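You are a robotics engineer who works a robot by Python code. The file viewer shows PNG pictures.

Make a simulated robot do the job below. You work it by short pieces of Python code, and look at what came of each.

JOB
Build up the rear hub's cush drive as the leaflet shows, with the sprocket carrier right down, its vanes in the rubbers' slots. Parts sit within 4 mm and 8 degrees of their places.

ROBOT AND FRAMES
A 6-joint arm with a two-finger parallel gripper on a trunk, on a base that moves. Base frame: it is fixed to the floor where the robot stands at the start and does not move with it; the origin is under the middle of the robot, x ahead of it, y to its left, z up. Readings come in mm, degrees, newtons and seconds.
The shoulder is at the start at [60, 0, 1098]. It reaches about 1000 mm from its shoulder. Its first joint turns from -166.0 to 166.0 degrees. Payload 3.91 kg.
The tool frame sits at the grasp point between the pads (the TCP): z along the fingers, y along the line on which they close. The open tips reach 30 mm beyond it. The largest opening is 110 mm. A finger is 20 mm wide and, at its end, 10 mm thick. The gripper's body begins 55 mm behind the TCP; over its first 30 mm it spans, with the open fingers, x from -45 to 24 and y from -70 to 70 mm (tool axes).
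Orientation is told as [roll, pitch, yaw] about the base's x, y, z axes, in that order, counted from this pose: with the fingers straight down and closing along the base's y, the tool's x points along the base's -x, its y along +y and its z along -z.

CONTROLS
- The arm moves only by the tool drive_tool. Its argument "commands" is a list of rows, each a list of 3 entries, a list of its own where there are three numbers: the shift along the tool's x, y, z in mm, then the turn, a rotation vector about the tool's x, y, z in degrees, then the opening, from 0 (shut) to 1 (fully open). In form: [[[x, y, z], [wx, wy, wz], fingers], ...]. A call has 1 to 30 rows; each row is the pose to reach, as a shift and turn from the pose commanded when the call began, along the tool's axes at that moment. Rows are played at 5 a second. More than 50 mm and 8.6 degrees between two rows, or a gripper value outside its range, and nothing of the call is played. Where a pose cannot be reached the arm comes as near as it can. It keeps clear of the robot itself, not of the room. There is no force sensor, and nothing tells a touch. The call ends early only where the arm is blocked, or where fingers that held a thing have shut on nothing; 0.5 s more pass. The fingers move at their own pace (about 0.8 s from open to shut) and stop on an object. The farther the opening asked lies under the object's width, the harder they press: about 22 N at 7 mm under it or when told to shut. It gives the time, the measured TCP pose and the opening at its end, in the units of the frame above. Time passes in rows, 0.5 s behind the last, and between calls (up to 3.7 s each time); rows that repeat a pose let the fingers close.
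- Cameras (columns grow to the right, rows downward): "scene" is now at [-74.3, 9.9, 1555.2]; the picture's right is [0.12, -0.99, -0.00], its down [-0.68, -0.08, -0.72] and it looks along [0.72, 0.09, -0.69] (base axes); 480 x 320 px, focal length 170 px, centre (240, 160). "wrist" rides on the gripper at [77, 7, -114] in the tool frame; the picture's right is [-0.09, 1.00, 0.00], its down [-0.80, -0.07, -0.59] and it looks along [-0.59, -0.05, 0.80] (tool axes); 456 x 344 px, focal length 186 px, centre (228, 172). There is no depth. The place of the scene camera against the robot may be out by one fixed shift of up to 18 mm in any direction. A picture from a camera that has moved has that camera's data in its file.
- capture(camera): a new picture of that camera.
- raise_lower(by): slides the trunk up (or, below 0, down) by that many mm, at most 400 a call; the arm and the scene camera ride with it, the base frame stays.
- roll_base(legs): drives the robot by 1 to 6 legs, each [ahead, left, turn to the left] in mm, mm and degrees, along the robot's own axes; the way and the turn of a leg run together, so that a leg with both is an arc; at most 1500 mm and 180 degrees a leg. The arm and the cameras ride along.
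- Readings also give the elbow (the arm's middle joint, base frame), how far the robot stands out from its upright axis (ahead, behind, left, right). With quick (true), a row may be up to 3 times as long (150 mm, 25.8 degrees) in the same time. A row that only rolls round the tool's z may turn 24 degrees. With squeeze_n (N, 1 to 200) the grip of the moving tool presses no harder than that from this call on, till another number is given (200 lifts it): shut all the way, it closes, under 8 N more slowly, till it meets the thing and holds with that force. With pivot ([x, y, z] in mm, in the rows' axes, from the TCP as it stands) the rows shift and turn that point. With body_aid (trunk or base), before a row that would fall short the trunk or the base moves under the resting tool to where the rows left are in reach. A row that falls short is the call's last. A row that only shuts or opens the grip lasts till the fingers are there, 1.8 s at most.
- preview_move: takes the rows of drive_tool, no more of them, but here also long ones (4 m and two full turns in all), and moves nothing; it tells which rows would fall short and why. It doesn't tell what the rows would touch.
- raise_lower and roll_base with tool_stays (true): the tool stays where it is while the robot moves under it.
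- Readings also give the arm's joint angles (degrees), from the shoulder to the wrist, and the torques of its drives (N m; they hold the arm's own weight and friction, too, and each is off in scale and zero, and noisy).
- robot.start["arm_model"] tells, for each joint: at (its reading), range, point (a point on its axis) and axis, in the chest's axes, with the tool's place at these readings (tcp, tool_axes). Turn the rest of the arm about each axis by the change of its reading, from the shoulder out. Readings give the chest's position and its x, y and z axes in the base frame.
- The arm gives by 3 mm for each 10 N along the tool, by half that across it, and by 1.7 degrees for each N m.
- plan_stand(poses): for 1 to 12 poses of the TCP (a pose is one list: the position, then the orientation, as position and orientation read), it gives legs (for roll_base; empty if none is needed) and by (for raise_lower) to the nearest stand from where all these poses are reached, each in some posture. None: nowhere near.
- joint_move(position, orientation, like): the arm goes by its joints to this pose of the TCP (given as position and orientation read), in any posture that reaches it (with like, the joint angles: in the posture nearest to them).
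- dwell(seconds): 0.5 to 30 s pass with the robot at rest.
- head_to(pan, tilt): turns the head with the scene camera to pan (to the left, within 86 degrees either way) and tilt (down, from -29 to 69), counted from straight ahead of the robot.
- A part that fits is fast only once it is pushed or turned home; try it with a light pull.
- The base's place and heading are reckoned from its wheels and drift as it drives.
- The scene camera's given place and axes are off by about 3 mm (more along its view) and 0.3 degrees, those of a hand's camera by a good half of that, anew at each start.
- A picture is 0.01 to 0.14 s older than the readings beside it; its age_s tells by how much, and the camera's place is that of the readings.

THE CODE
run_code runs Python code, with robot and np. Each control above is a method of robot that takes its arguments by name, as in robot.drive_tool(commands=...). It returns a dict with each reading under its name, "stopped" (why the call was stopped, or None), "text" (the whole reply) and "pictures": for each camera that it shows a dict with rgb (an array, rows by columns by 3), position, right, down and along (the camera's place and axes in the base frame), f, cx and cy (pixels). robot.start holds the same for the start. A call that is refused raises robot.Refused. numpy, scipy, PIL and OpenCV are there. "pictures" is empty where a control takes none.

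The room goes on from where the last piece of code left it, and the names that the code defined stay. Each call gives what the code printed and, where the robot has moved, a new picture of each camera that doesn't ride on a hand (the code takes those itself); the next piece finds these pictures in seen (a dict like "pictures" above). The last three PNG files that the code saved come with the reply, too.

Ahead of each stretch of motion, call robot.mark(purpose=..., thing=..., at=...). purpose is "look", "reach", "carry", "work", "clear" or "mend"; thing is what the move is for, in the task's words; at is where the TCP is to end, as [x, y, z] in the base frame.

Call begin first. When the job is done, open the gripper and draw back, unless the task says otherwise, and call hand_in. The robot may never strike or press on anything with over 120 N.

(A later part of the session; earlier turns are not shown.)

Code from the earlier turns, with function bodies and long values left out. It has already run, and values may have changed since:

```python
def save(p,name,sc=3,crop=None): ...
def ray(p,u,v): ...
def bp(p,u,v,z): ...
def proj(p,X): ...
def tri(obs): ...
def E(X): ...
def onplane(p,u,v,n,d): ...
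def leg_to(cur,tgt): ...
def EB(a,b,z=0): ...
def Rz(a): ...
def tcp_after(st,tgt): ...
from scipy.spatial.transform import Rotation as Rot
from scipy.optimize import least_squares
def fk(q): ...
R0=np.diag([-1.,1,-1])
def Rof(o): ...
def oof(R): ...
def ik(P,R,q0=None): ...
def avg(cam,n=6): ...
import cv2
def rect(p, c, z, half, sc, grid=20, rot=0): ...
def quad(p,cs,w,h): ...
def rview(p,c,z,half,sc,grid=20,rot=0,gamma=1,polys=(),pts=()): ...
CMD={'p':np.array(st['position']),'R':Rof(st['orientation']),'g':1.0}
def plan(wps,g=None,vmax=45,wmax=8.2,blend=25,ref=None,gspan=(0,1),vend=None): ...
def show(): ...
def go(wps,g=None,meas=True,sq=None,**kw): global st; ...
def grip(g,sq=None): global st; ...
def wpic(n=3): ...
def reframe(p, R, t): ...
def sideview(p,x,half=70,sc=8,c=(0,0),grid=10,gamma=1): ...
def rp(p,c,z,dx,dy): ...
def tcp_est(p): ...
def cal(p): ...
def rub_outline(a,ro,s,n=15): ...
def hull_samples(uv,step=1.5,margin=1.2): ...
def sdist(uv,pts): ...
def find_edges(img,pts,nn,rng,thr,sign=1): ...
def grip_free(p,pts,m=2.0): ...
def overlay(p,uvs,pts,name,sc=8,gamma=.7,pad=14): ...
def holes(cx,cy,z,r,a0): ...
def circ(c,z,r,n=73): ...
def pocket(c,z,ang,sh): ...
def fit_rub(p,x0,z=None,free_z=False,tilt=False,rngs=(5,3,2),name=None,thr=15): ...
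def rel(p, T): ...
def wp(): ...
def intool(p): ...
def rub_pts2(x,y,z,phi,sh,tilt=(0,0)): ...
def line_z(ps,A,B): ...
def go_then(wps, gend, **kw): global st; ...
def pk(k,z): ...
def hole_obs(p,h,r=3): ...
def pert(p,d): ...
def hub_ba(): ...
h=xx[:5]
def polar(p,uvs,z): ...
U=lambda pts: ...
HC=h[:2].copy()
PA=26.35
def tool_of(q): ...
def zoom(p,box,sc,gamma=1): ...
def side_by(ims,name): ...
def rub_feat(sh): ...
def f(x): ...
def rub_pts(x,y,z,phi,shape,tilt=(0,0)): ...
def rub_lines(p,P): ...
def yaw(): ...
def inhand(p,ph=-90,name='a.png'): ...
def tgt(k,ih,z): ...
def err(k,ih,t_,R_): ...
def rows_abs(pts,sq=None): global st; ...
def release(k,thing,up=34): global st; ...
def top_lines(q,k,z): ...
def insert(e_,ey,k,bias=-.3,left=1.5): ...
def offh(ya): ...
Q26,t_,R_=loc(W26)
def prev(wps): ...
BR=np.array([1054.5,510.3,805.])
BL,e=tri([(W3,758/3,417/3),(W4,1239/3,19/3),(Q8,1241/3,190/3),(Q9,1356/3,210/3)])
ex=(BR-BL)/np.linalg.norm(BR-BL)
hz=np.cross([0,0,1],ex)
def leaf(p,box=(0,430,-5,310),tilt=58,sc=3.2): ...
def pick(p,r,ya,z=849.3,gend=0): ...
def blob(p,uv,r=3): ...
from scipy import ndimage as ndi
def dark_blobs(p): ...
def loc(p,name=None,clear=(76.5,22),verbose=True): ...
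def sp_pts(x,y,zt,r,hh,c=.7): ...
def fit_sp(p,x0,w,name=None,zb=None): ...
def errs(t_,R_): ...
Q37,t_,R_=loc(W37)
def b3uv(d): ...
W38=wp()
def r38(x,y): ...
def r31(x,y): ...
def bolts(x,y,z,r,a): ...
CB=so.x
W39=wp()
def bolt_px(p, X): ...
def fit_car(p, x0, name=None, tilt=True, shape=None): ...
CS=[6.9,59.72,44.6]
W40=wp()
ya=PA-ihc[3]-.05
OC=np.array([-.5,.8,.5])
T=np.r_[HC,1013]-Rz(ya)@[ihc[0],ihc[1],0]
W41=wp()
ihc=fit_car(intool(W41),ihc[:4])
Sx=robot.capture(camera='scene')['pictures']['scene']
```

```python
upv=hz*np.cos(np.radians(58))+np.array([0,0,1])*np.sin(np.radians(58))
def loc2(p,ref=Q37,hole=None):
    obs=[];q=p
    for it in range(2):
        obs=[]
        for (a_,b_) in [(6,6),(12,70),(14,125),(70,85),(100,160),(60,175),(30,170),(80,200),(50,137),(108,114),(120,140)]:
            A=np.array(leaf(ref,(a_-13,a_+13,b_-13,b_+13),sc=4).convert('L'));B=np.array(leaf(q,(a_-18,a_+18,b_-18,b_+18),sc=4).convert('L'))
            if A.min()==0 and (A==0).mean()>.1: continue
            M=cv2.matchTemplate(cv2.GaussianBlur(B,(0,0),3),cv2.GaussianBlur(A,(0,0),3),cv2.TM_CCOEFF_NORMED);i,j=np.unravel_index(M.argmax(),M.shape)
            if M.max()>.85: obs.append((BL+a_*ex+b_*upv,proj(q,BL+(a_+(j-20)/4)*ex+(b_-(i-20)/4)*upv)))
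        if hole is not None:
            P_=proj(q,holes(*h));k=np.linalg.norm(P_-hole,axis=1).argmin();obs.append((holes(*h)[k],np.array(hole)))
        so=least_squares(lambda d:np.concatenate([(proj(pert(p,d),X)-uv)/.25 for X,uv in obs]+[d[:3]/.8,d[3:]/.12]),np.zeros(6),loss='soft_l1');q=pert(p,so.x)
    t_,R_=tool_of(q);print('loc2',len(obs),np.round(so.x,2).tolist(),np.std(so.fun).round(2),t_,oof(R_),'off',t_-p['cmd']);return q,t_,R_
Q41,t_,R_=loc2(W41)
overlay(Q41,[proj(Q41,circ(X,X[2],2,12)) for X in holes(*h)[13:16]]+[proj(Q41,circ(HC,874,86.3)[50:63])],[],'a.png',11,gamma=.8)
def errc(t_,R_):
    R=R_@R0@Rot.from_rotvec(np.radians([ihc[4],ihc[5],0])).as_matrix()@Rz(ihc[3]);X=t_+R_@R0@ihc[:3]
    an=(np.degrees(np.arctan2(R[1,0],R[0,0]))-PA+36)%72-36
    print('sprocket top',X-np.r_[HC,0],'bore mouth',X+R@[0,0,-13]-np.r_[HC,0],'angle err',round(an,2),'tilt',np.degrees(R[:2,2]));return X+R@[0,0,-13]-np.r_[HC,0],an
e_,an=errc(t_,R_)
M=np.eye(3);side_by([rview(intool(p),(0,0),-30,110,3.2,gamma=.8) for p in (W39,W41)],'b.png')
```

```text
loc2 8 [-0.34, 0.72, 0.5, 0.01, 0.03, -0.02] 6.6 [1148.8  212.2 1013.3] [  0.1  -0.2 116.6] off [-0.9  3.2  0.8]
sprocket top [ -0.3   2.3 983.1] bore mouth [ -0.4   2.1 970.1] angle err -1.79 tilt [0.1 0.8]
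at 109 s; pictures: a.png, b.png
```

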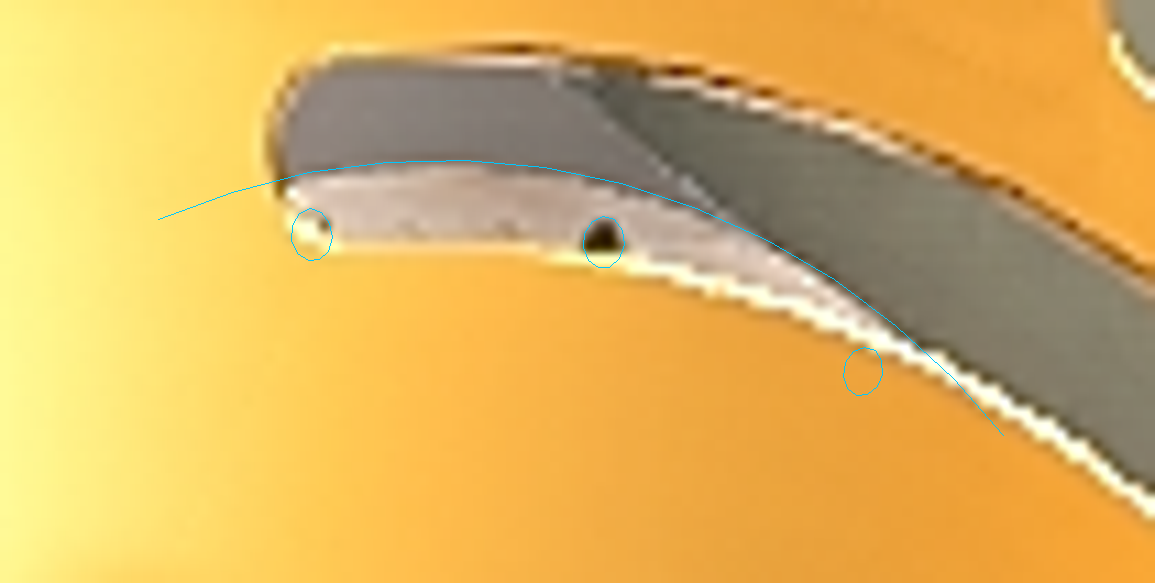

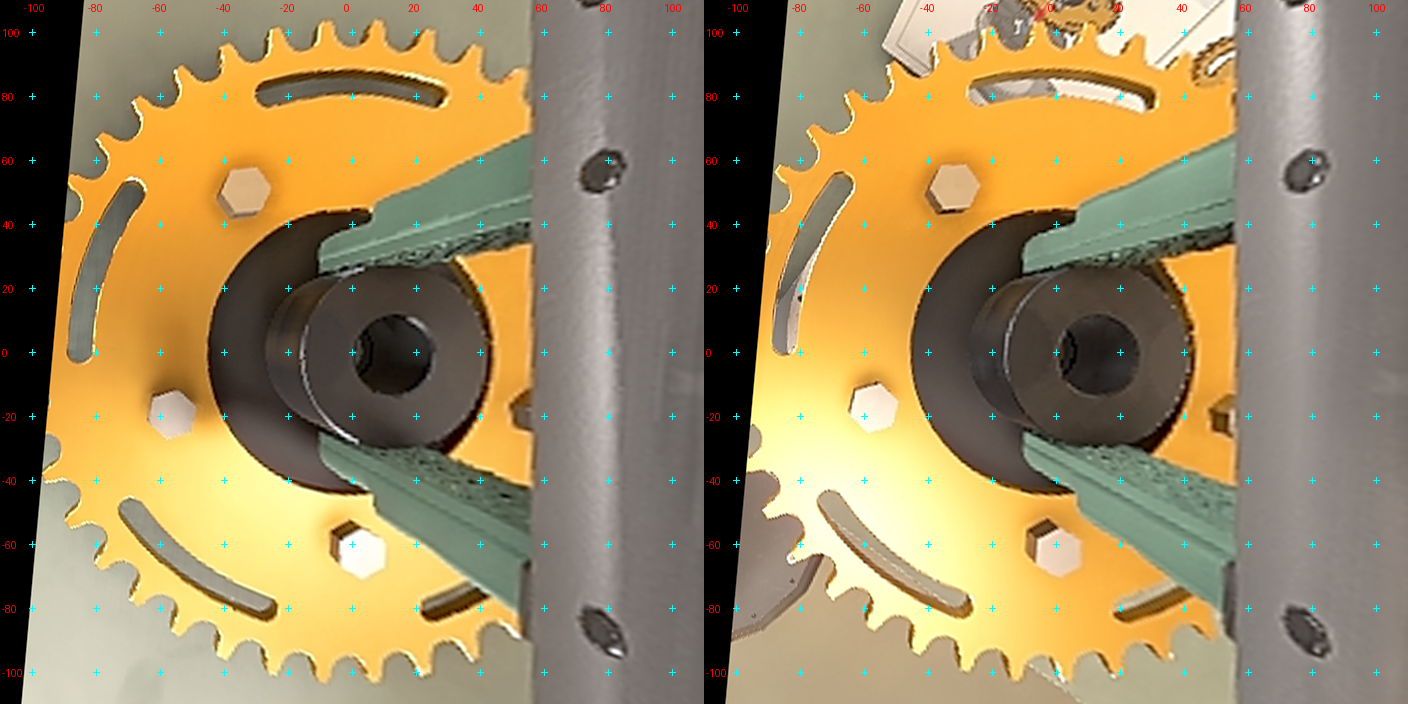

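```python
c=CMD['p']+[0,-1.3,0];ya=yaw()+1.65
rows_abs([(c-[0,0,d],ya-(.8 if d==2 else 0),0) for d in (2,6,10,14,19,25,32,39)])
W42=wp();save(W42,'w.png',2.5);ihc=fit_car(intool(W42),ihc[:4]);Q42,t_,R_=loc2(W42);e_,an=errc(t_,R_)
overlay(Q42,[proj(Q42,circ(X,X[2],2,12)) for X in holes(*h)[13:16]]+[proj(Q42,circ(HC,874,86.3)[50:63])],[],'a.png',11,gamma=.8)
```

```text
t 111.0 p [1149.0, 207.7, 971.8] o [0.0, -0.2, 118.4] w 48.2 q [33.7, 34.1, 0.0, 104.6, -0.3, 41.2, 51.4] tq [-1.02, -13.95, -0.76, -5.11, -1.07, 0.08, -0.19] stop None
est-cmd [-0.1 -0.4 -0.9] [ 0.  -0.2 -0. ]
car [-0.94, 0.04, -30.1, -92.58, 0.13, 0.58] 2 54 0.32 ring 44.7
loc2 5 [-0.06, 1.13, -0.13, 0.03, 0.01, -0.09] 4.06 [1149.7  208.2  972.3] [ -0.1  -0.1 118.4] off [ 0.   0.5 -1.2]
sprocket top [  0.8  -1.7 942.2] bore mouth [  0.8  -1.9 929.2] angle err -0.52 tilt [-0.2  0.5]
at 111 s; pictures: scene, w.png, a.png
```

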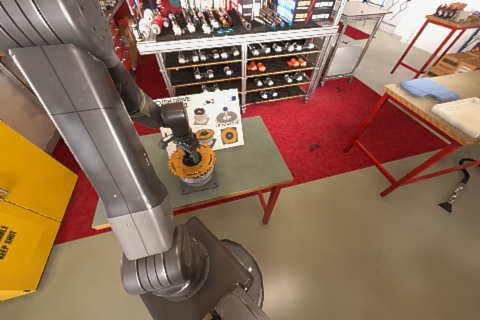

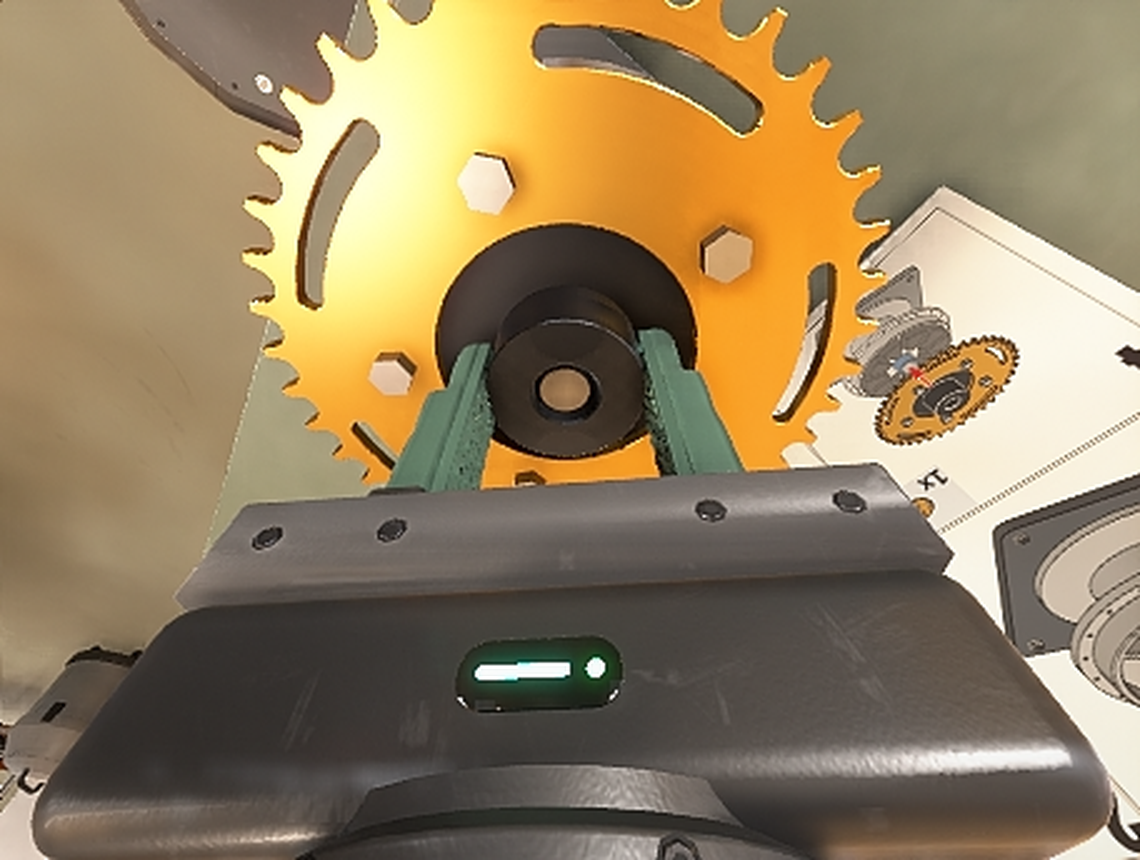

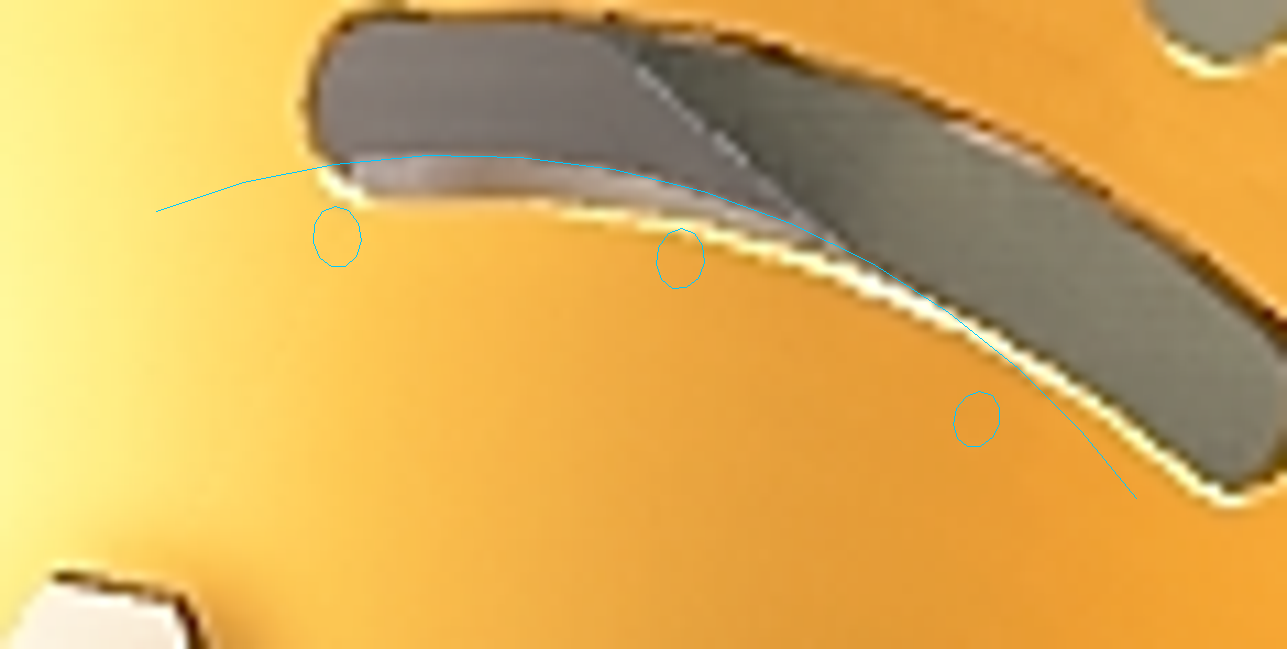

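```python
c=CMD['p']+[-.3,.7,0];ya=yaw()+.55
rows_abs([(c-[0,0,d],ya,0) for d in (2,6,10,14)])
W43=wp();ihc=fit_car(intool(W43),ihc[:4]);Q43,t_,R_=loc2(W43);e_,an=errc(t_,R_);save(W43,'w.png',2.5)
```

```text
t 112.0 p [1150.2, 207.2, 958.7] o [-0.2, 0.2, 119.0] w 48.2 q [33.9, 36.0, 0.0, 104.6, -0.2, 39.6, 50.6] tq [0.86, -13.56, -0.46, -6.65, -1.36, -0.98, -0.16] stop None
est-cmd [-0.2 -0.1 -1. ] [-0.2  0.2  0. ]
car [-1.01, 0.09, -30.08, -92.68, 0.26, 1.07] 2 55 0.31 ring 44.7
loc2 5 [-0.96, 0.66, 0.7, -0.06, 0.25, -0.25] 3.06 [1148.   209.2  959.4] [ -0.    0.  118.7] off [-1.4  0.8 -0.1]
sprocket top [ -0.9  -0.9 929.3] bore mouth [ -0.9  -1.1 916.3] angle err -0.29 tilt [-0.3  1.1]
at 112 s; pictures: scene, w.png
```

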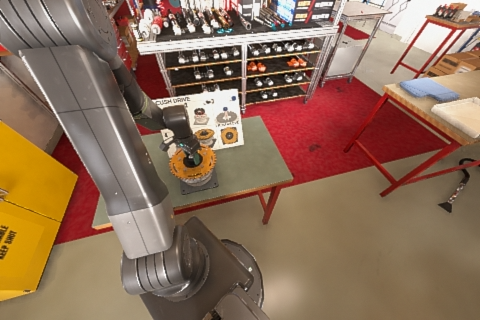

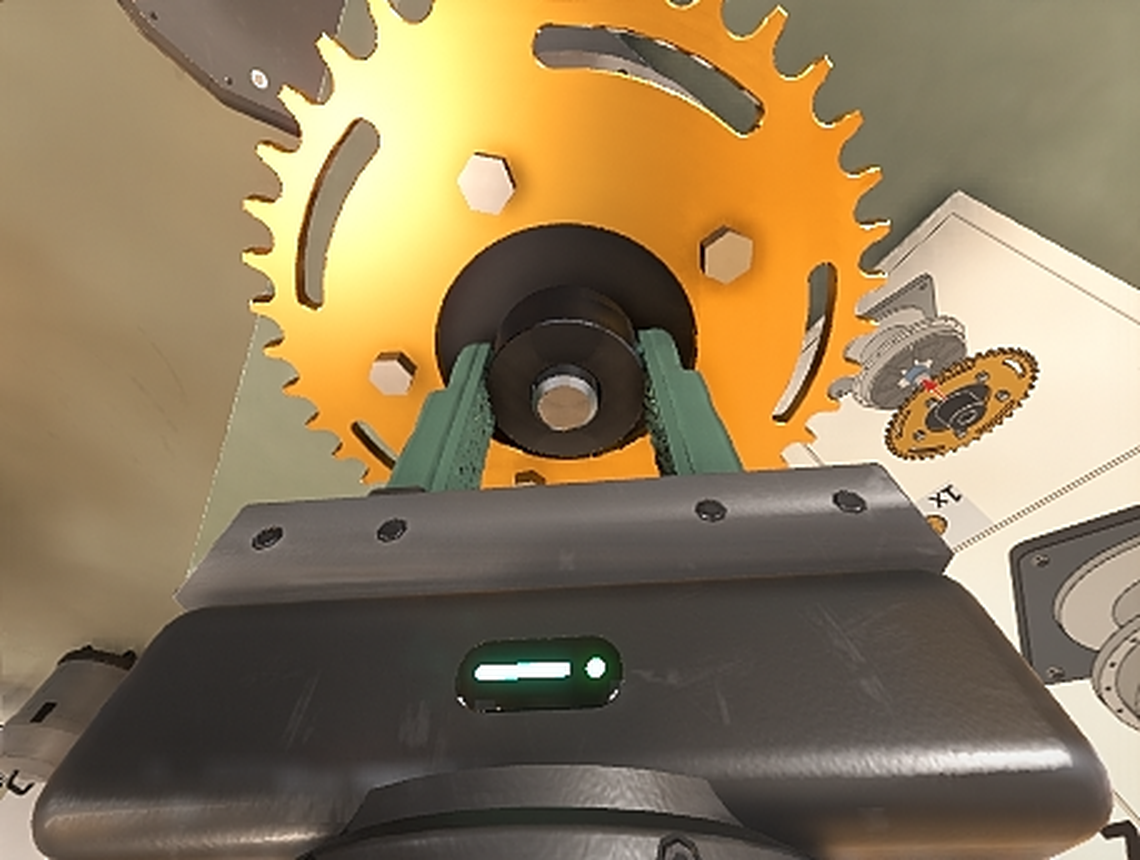

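```python
robot.mark(purpose='work',thing='sprocket carrier pressed right down',at=[HC[0],HC[1],952.5])
c=CMD['p'].copy()
rows_abs([(c-[0,0,d],ya,0) for d in (4,8,11.5,14)])
W44=wp();ihc=fit_car(intool(W44),ihc[:4]);e_,an=errc(tcp_est(W44)+[-.5,.5,.7],W44['R']);save(W44,'w.png',2.5)
side_by([zoom(W43,(185,105,270,195),8,.6),zoom(W44,(185,105,270,195),8,.6)],'b.png')
leaf(Q26,(145,285,10,130),sc=9).save('c.png')
```

```text
t 113.0 p [1149.3, 208.0, 951.8] o [0.2, -0.2, 119.0] w 48.2 q [33.8, 36.9, 0.0, 105.0, -0.3, 37.9, 50.7] tq [1.67, -8.33, -0.46, -3.16, -0.72, 0.01, -0.16] stop None
est-cmd [-0.8 -0.4  7.2] [ 0.2 -0.2  0. ]
car [-0.98, 0.08, -30.13, -92.66, 0.25, 0.93] 2 55 0.32 ring 44.7
sprocket top [ -1.   -1.5 923.3] bore mouth [ -1.   -1.7 910.3] angle err -0.01 tilt [0.  0.9]
at 113 s; pictures: scene, w.png, b.png, c.png
```

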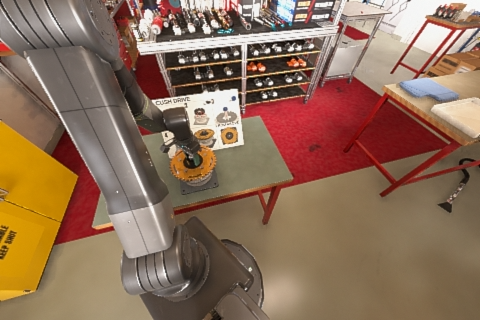

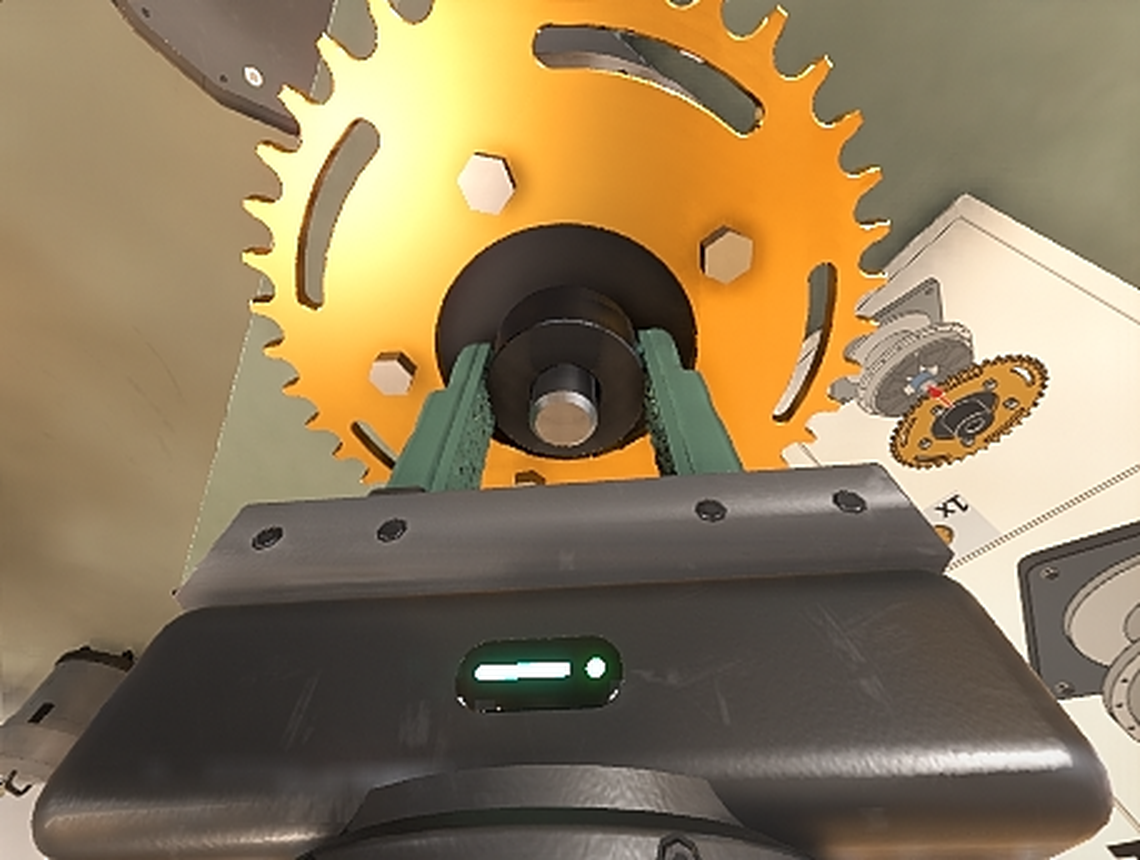

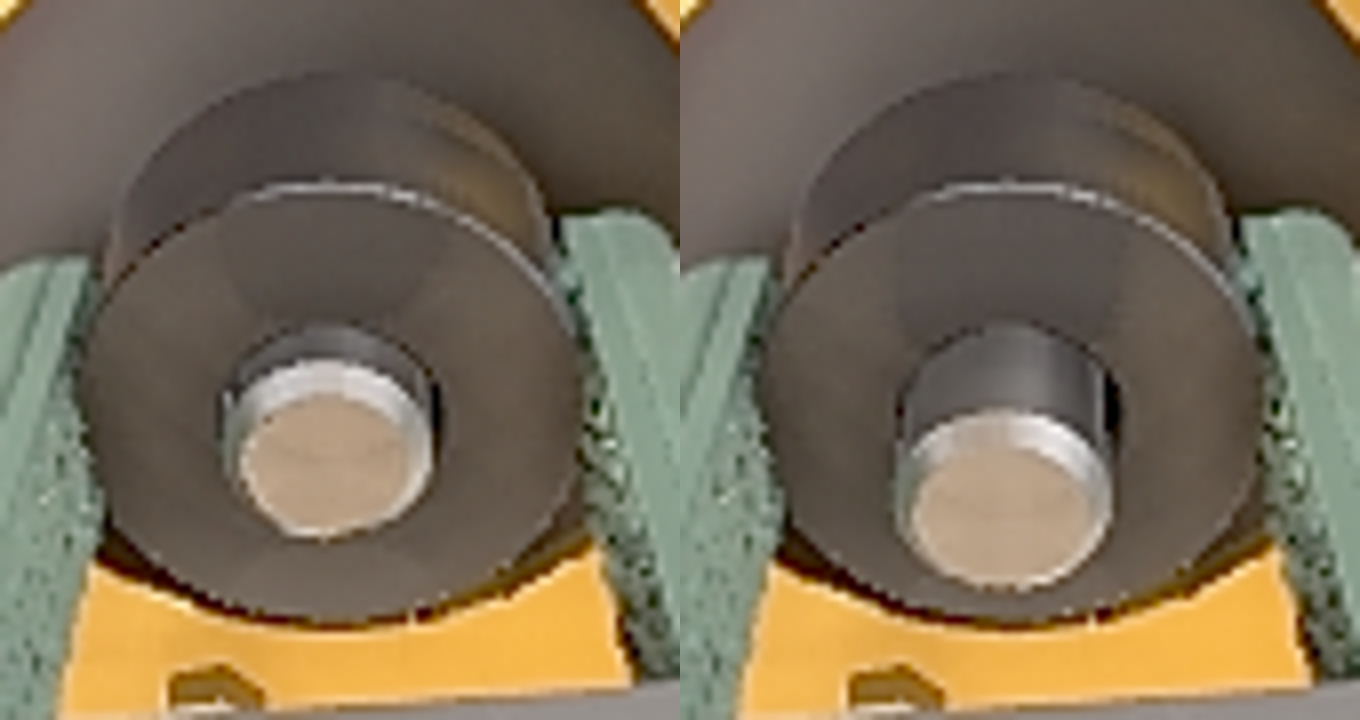

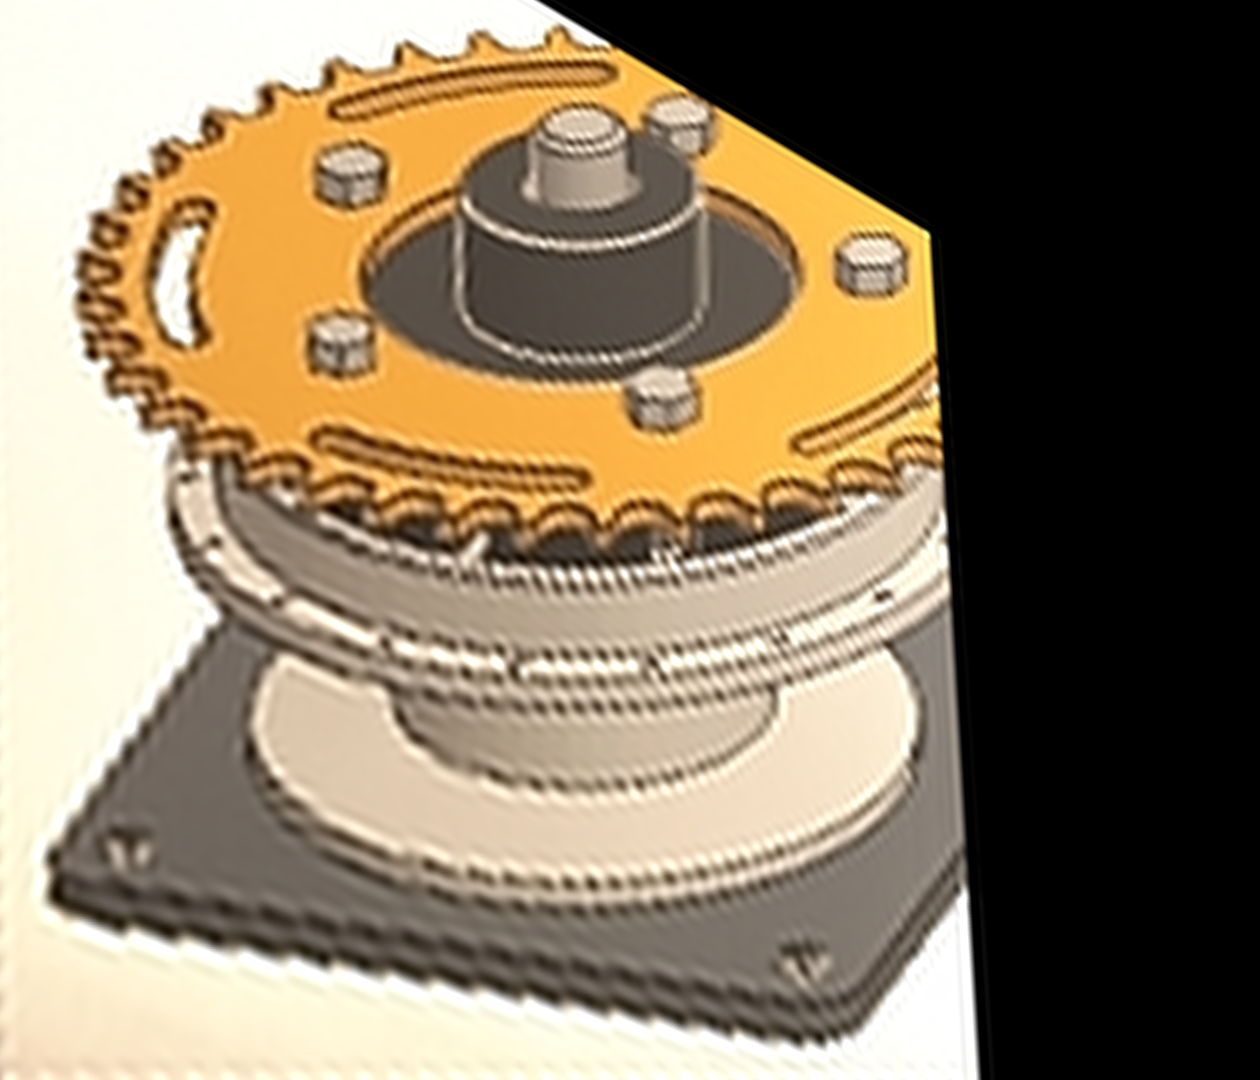

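```python
robot.mark(purpose='clear',thing='sprocket carrier',at=[1215,300,1085])
c=CMD['p']+[0,0,5]
rows_abs([(c,ya,0),(c,ya,.53),(c+[0,0,10],ya,.53),(c+[0,0,36],ya,.53),(c+[6,8,70],ya,1),(c+[26,36,100],ya,1),(c+[48,67,122],ya,1),(c+[61,85,132],ya,1),(c+[65,91,135],ya,1)])
W45=wp();save(W45,'w.png',3)
fin=fit_car(W45,[HC[0],HC[1],923,PA],'a.png')
Sx=robot.capture(camera='scene')['pictures']['scene'];save(Sx,'s.png',6,(85,70,305,235))
```

```text
t 115.6 p [1215.0, 301.1, 1086.3] o [0.2, -0.1, 119.0] w 109.5 q [49.7, 20.1, 0.0, 100.4, -0.1, 59.2, 34.7] tq [0.11, -8.16, -0.85, -5.79, -1.16, -0.26, -0.1] stop None
est-cmd [0.6 1.8 1.5] [ 0.2 -0.1  0. ]
Traceback (most recent call last):
  File "code71", line 6, in <module>
    fin=fit_car(W45,[HC[0],HC[1],923,PA],'a.png')
  File "code64", line 25, in fit_car
    so=least_squares(f,x,loss='soft_l1',f_scale=.4);x=so.x
  File "code64", line 24, in f
    q=local(x);return np.r_[np.concatenate([(proj(q,Bm[k])-uv)*3 for k,uv in ob_]),[np.linalg.norm(bp(q,u,v,0)[:2])-CS[2] for u,v in e_],x[4:]*(.5 if tilt else 50)]
                            ~~~~~~~~~~~~~~^^^^^^^^^^^^^^^^^^^^^^^^^^^^^^^^^^^^^^^^
ValueError: need at least one array to concatenate
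at 116 s; pictures: scene, w.png
```

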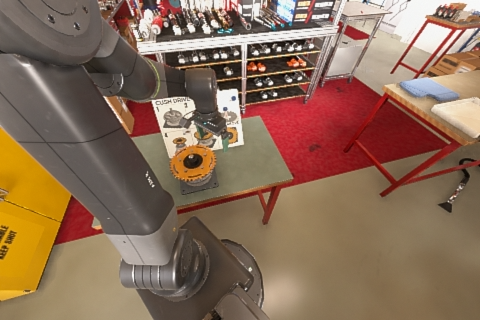

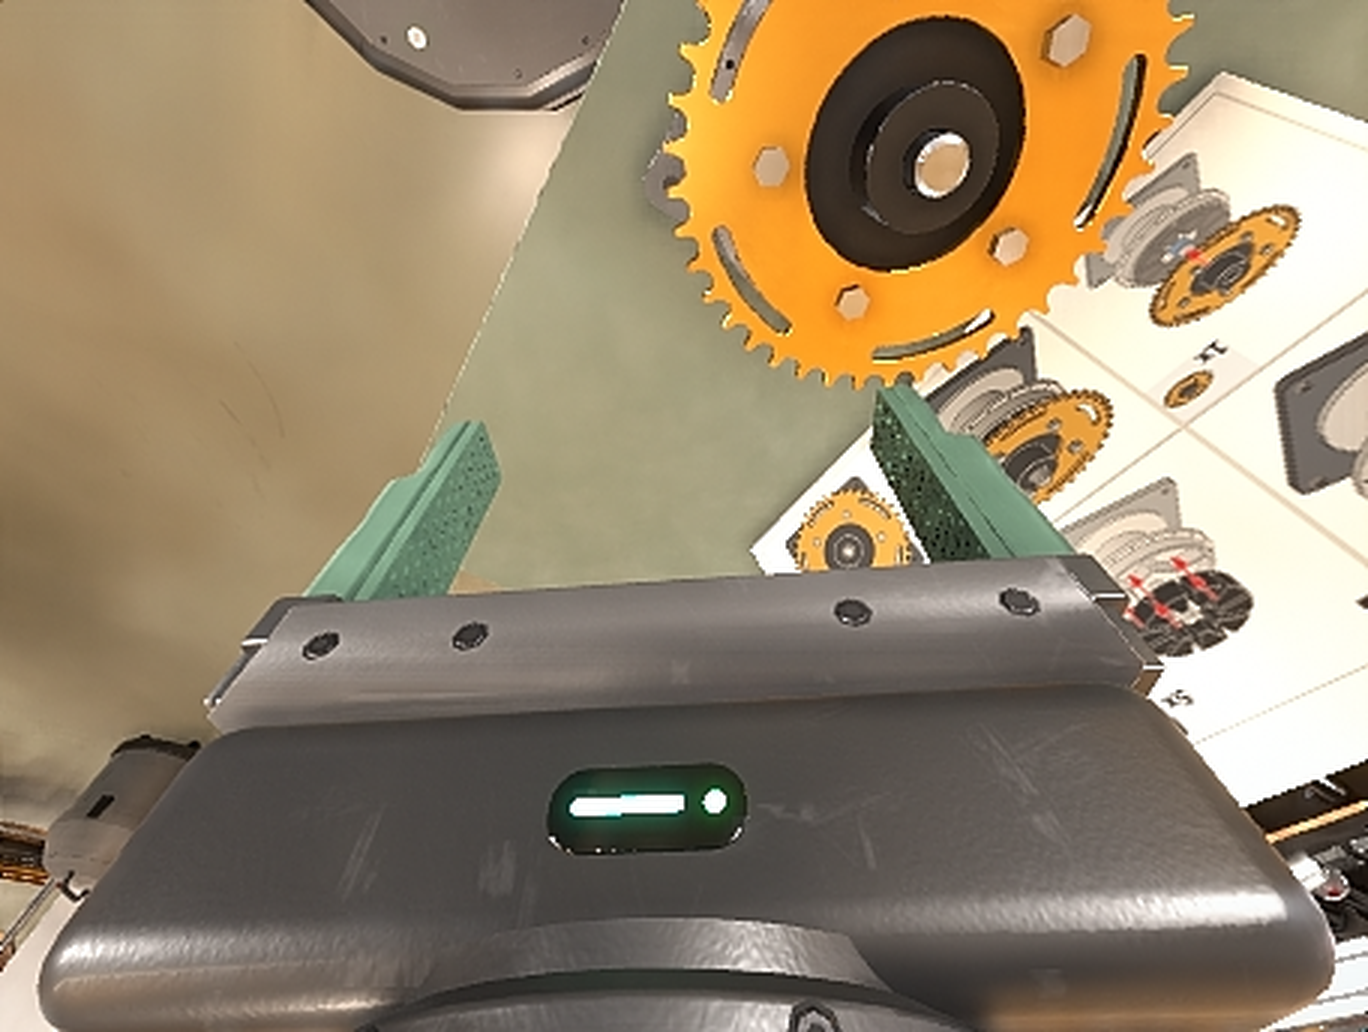

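```python
uv=np.array([(771,166),(853,303),(1011,246),(1070,40)])/3
so=least_squares(lambda x:(proj(W45,bolts(x[0],x[1],x[2]+6.9,59.72,x[3])[:4])-uv).ravel(),[HC[0],HC[1],923,PA]);print('carrier',so.x,'hub',HC,PA,so.fun)
print('axle top',bp(W45,942/3,166/3,959))
print('leaflet corners',bp(W45,750/3,549/3,805),BR,bp(W45,1224/3,71/3,805),BL)
Sx=robot.capture(camera='scene')['pictures']['scene'];save(Sx,'s.png',6,(85,70,305,235))
overlay(W45,[proj(W45,circ(HC,923,44.6)),proj(W45,circ(HC,944.8,24.5)),proj(W45,circ(HC,959,8))]+[proj(W45,circ(b,b[2],7.5,13)) for b in bolts(*HC,930,59.72,PA)[:4]],[],'a.png',8,gamma=.8)
```

```text
carrier [1150.2  208.2  922.9   26.3] hub [1149.4  209.1] 26.35 [ 0.1 -0.1  0.   0.1  0.   0.2 -0.2 -0.1]
axle top [1150.9  208.8  959. ]
leaflet corners [1054.9  508.3  805. ] [1054.5  510.3  805. ] [976.8  96.2 805. ] [977.5  97.1 805. ]
at 116 s; pictures: s.png, a.png
```

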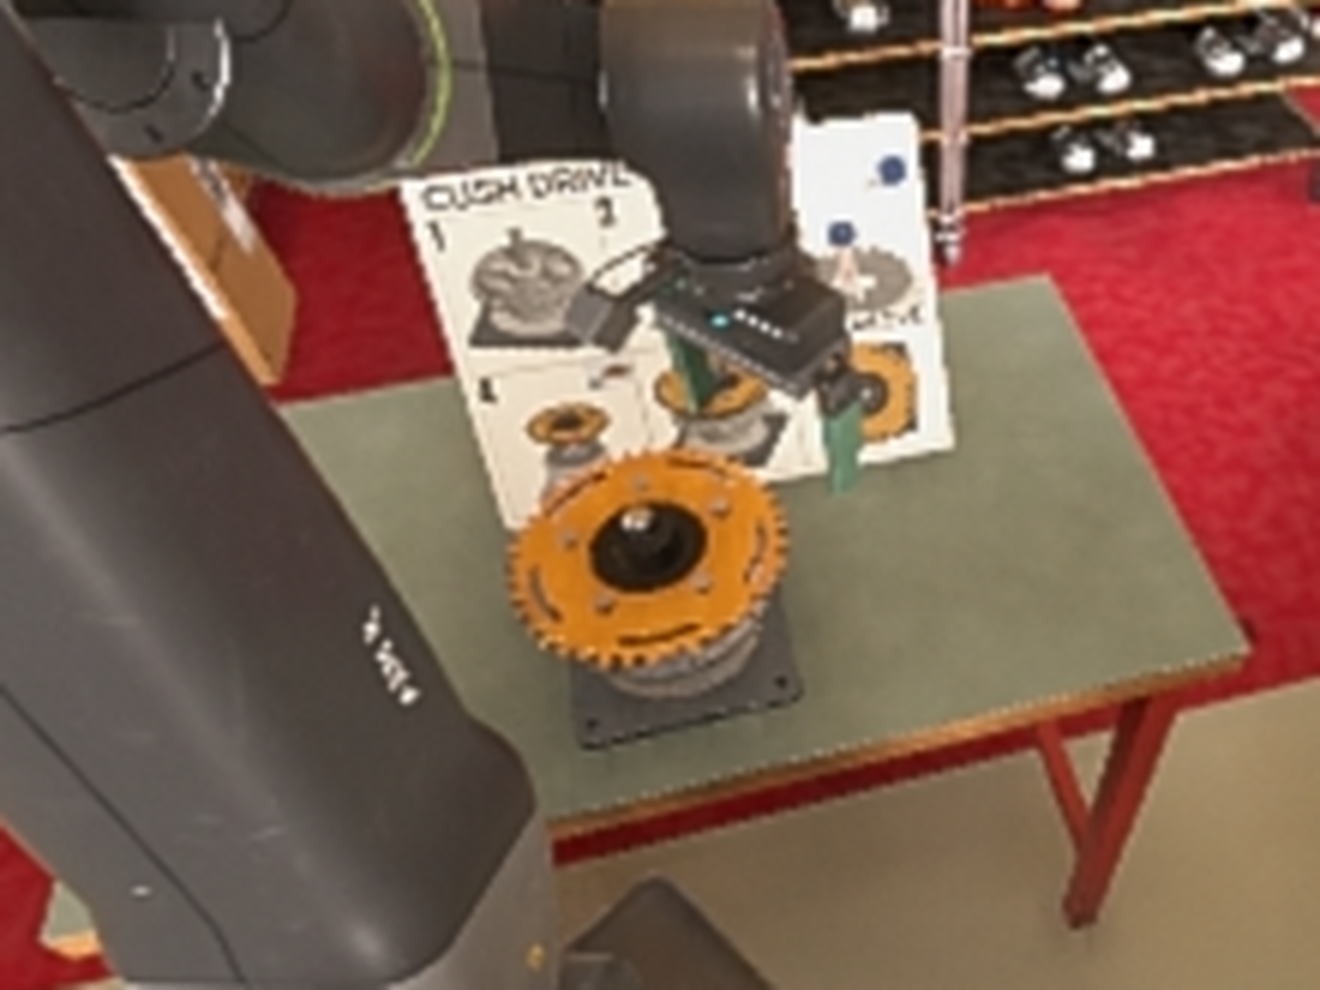

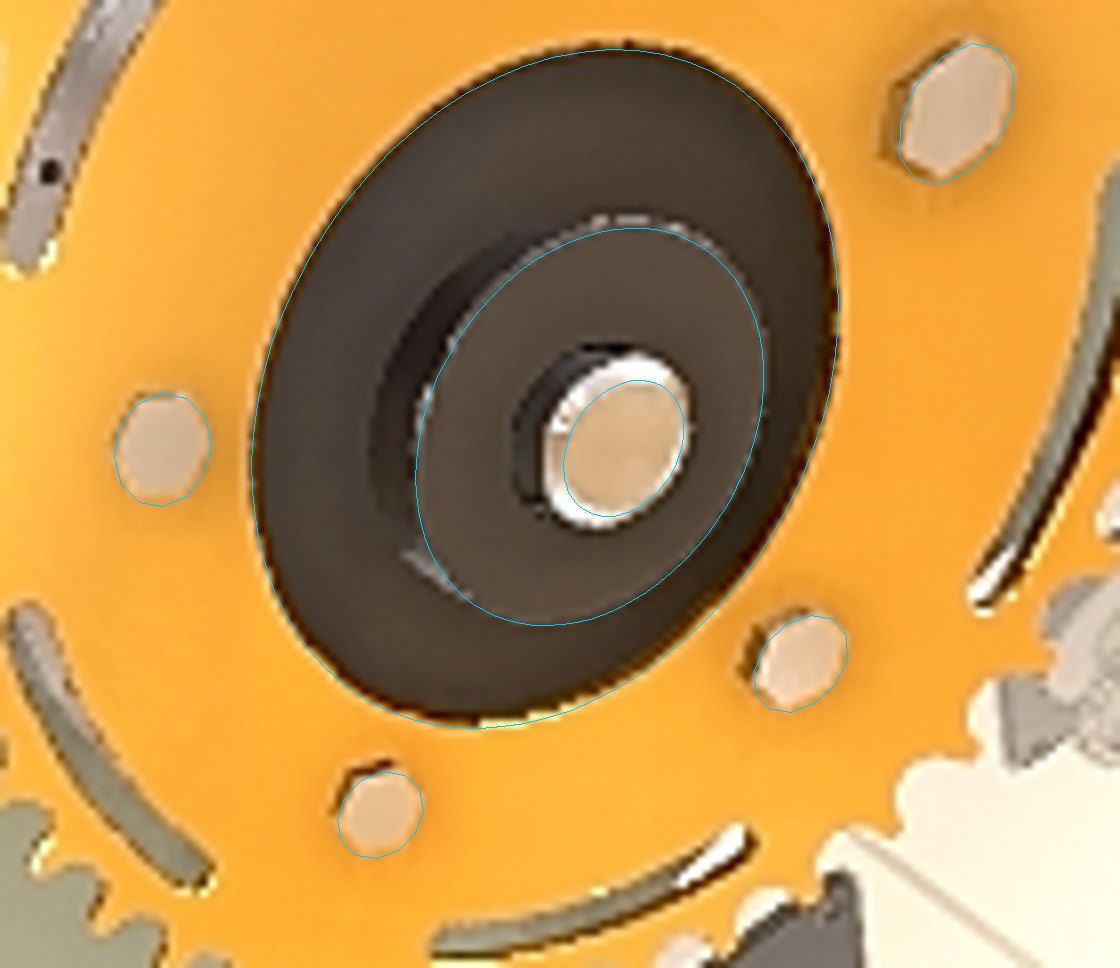

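Request:
hand_in()

```text
Handed in.
```

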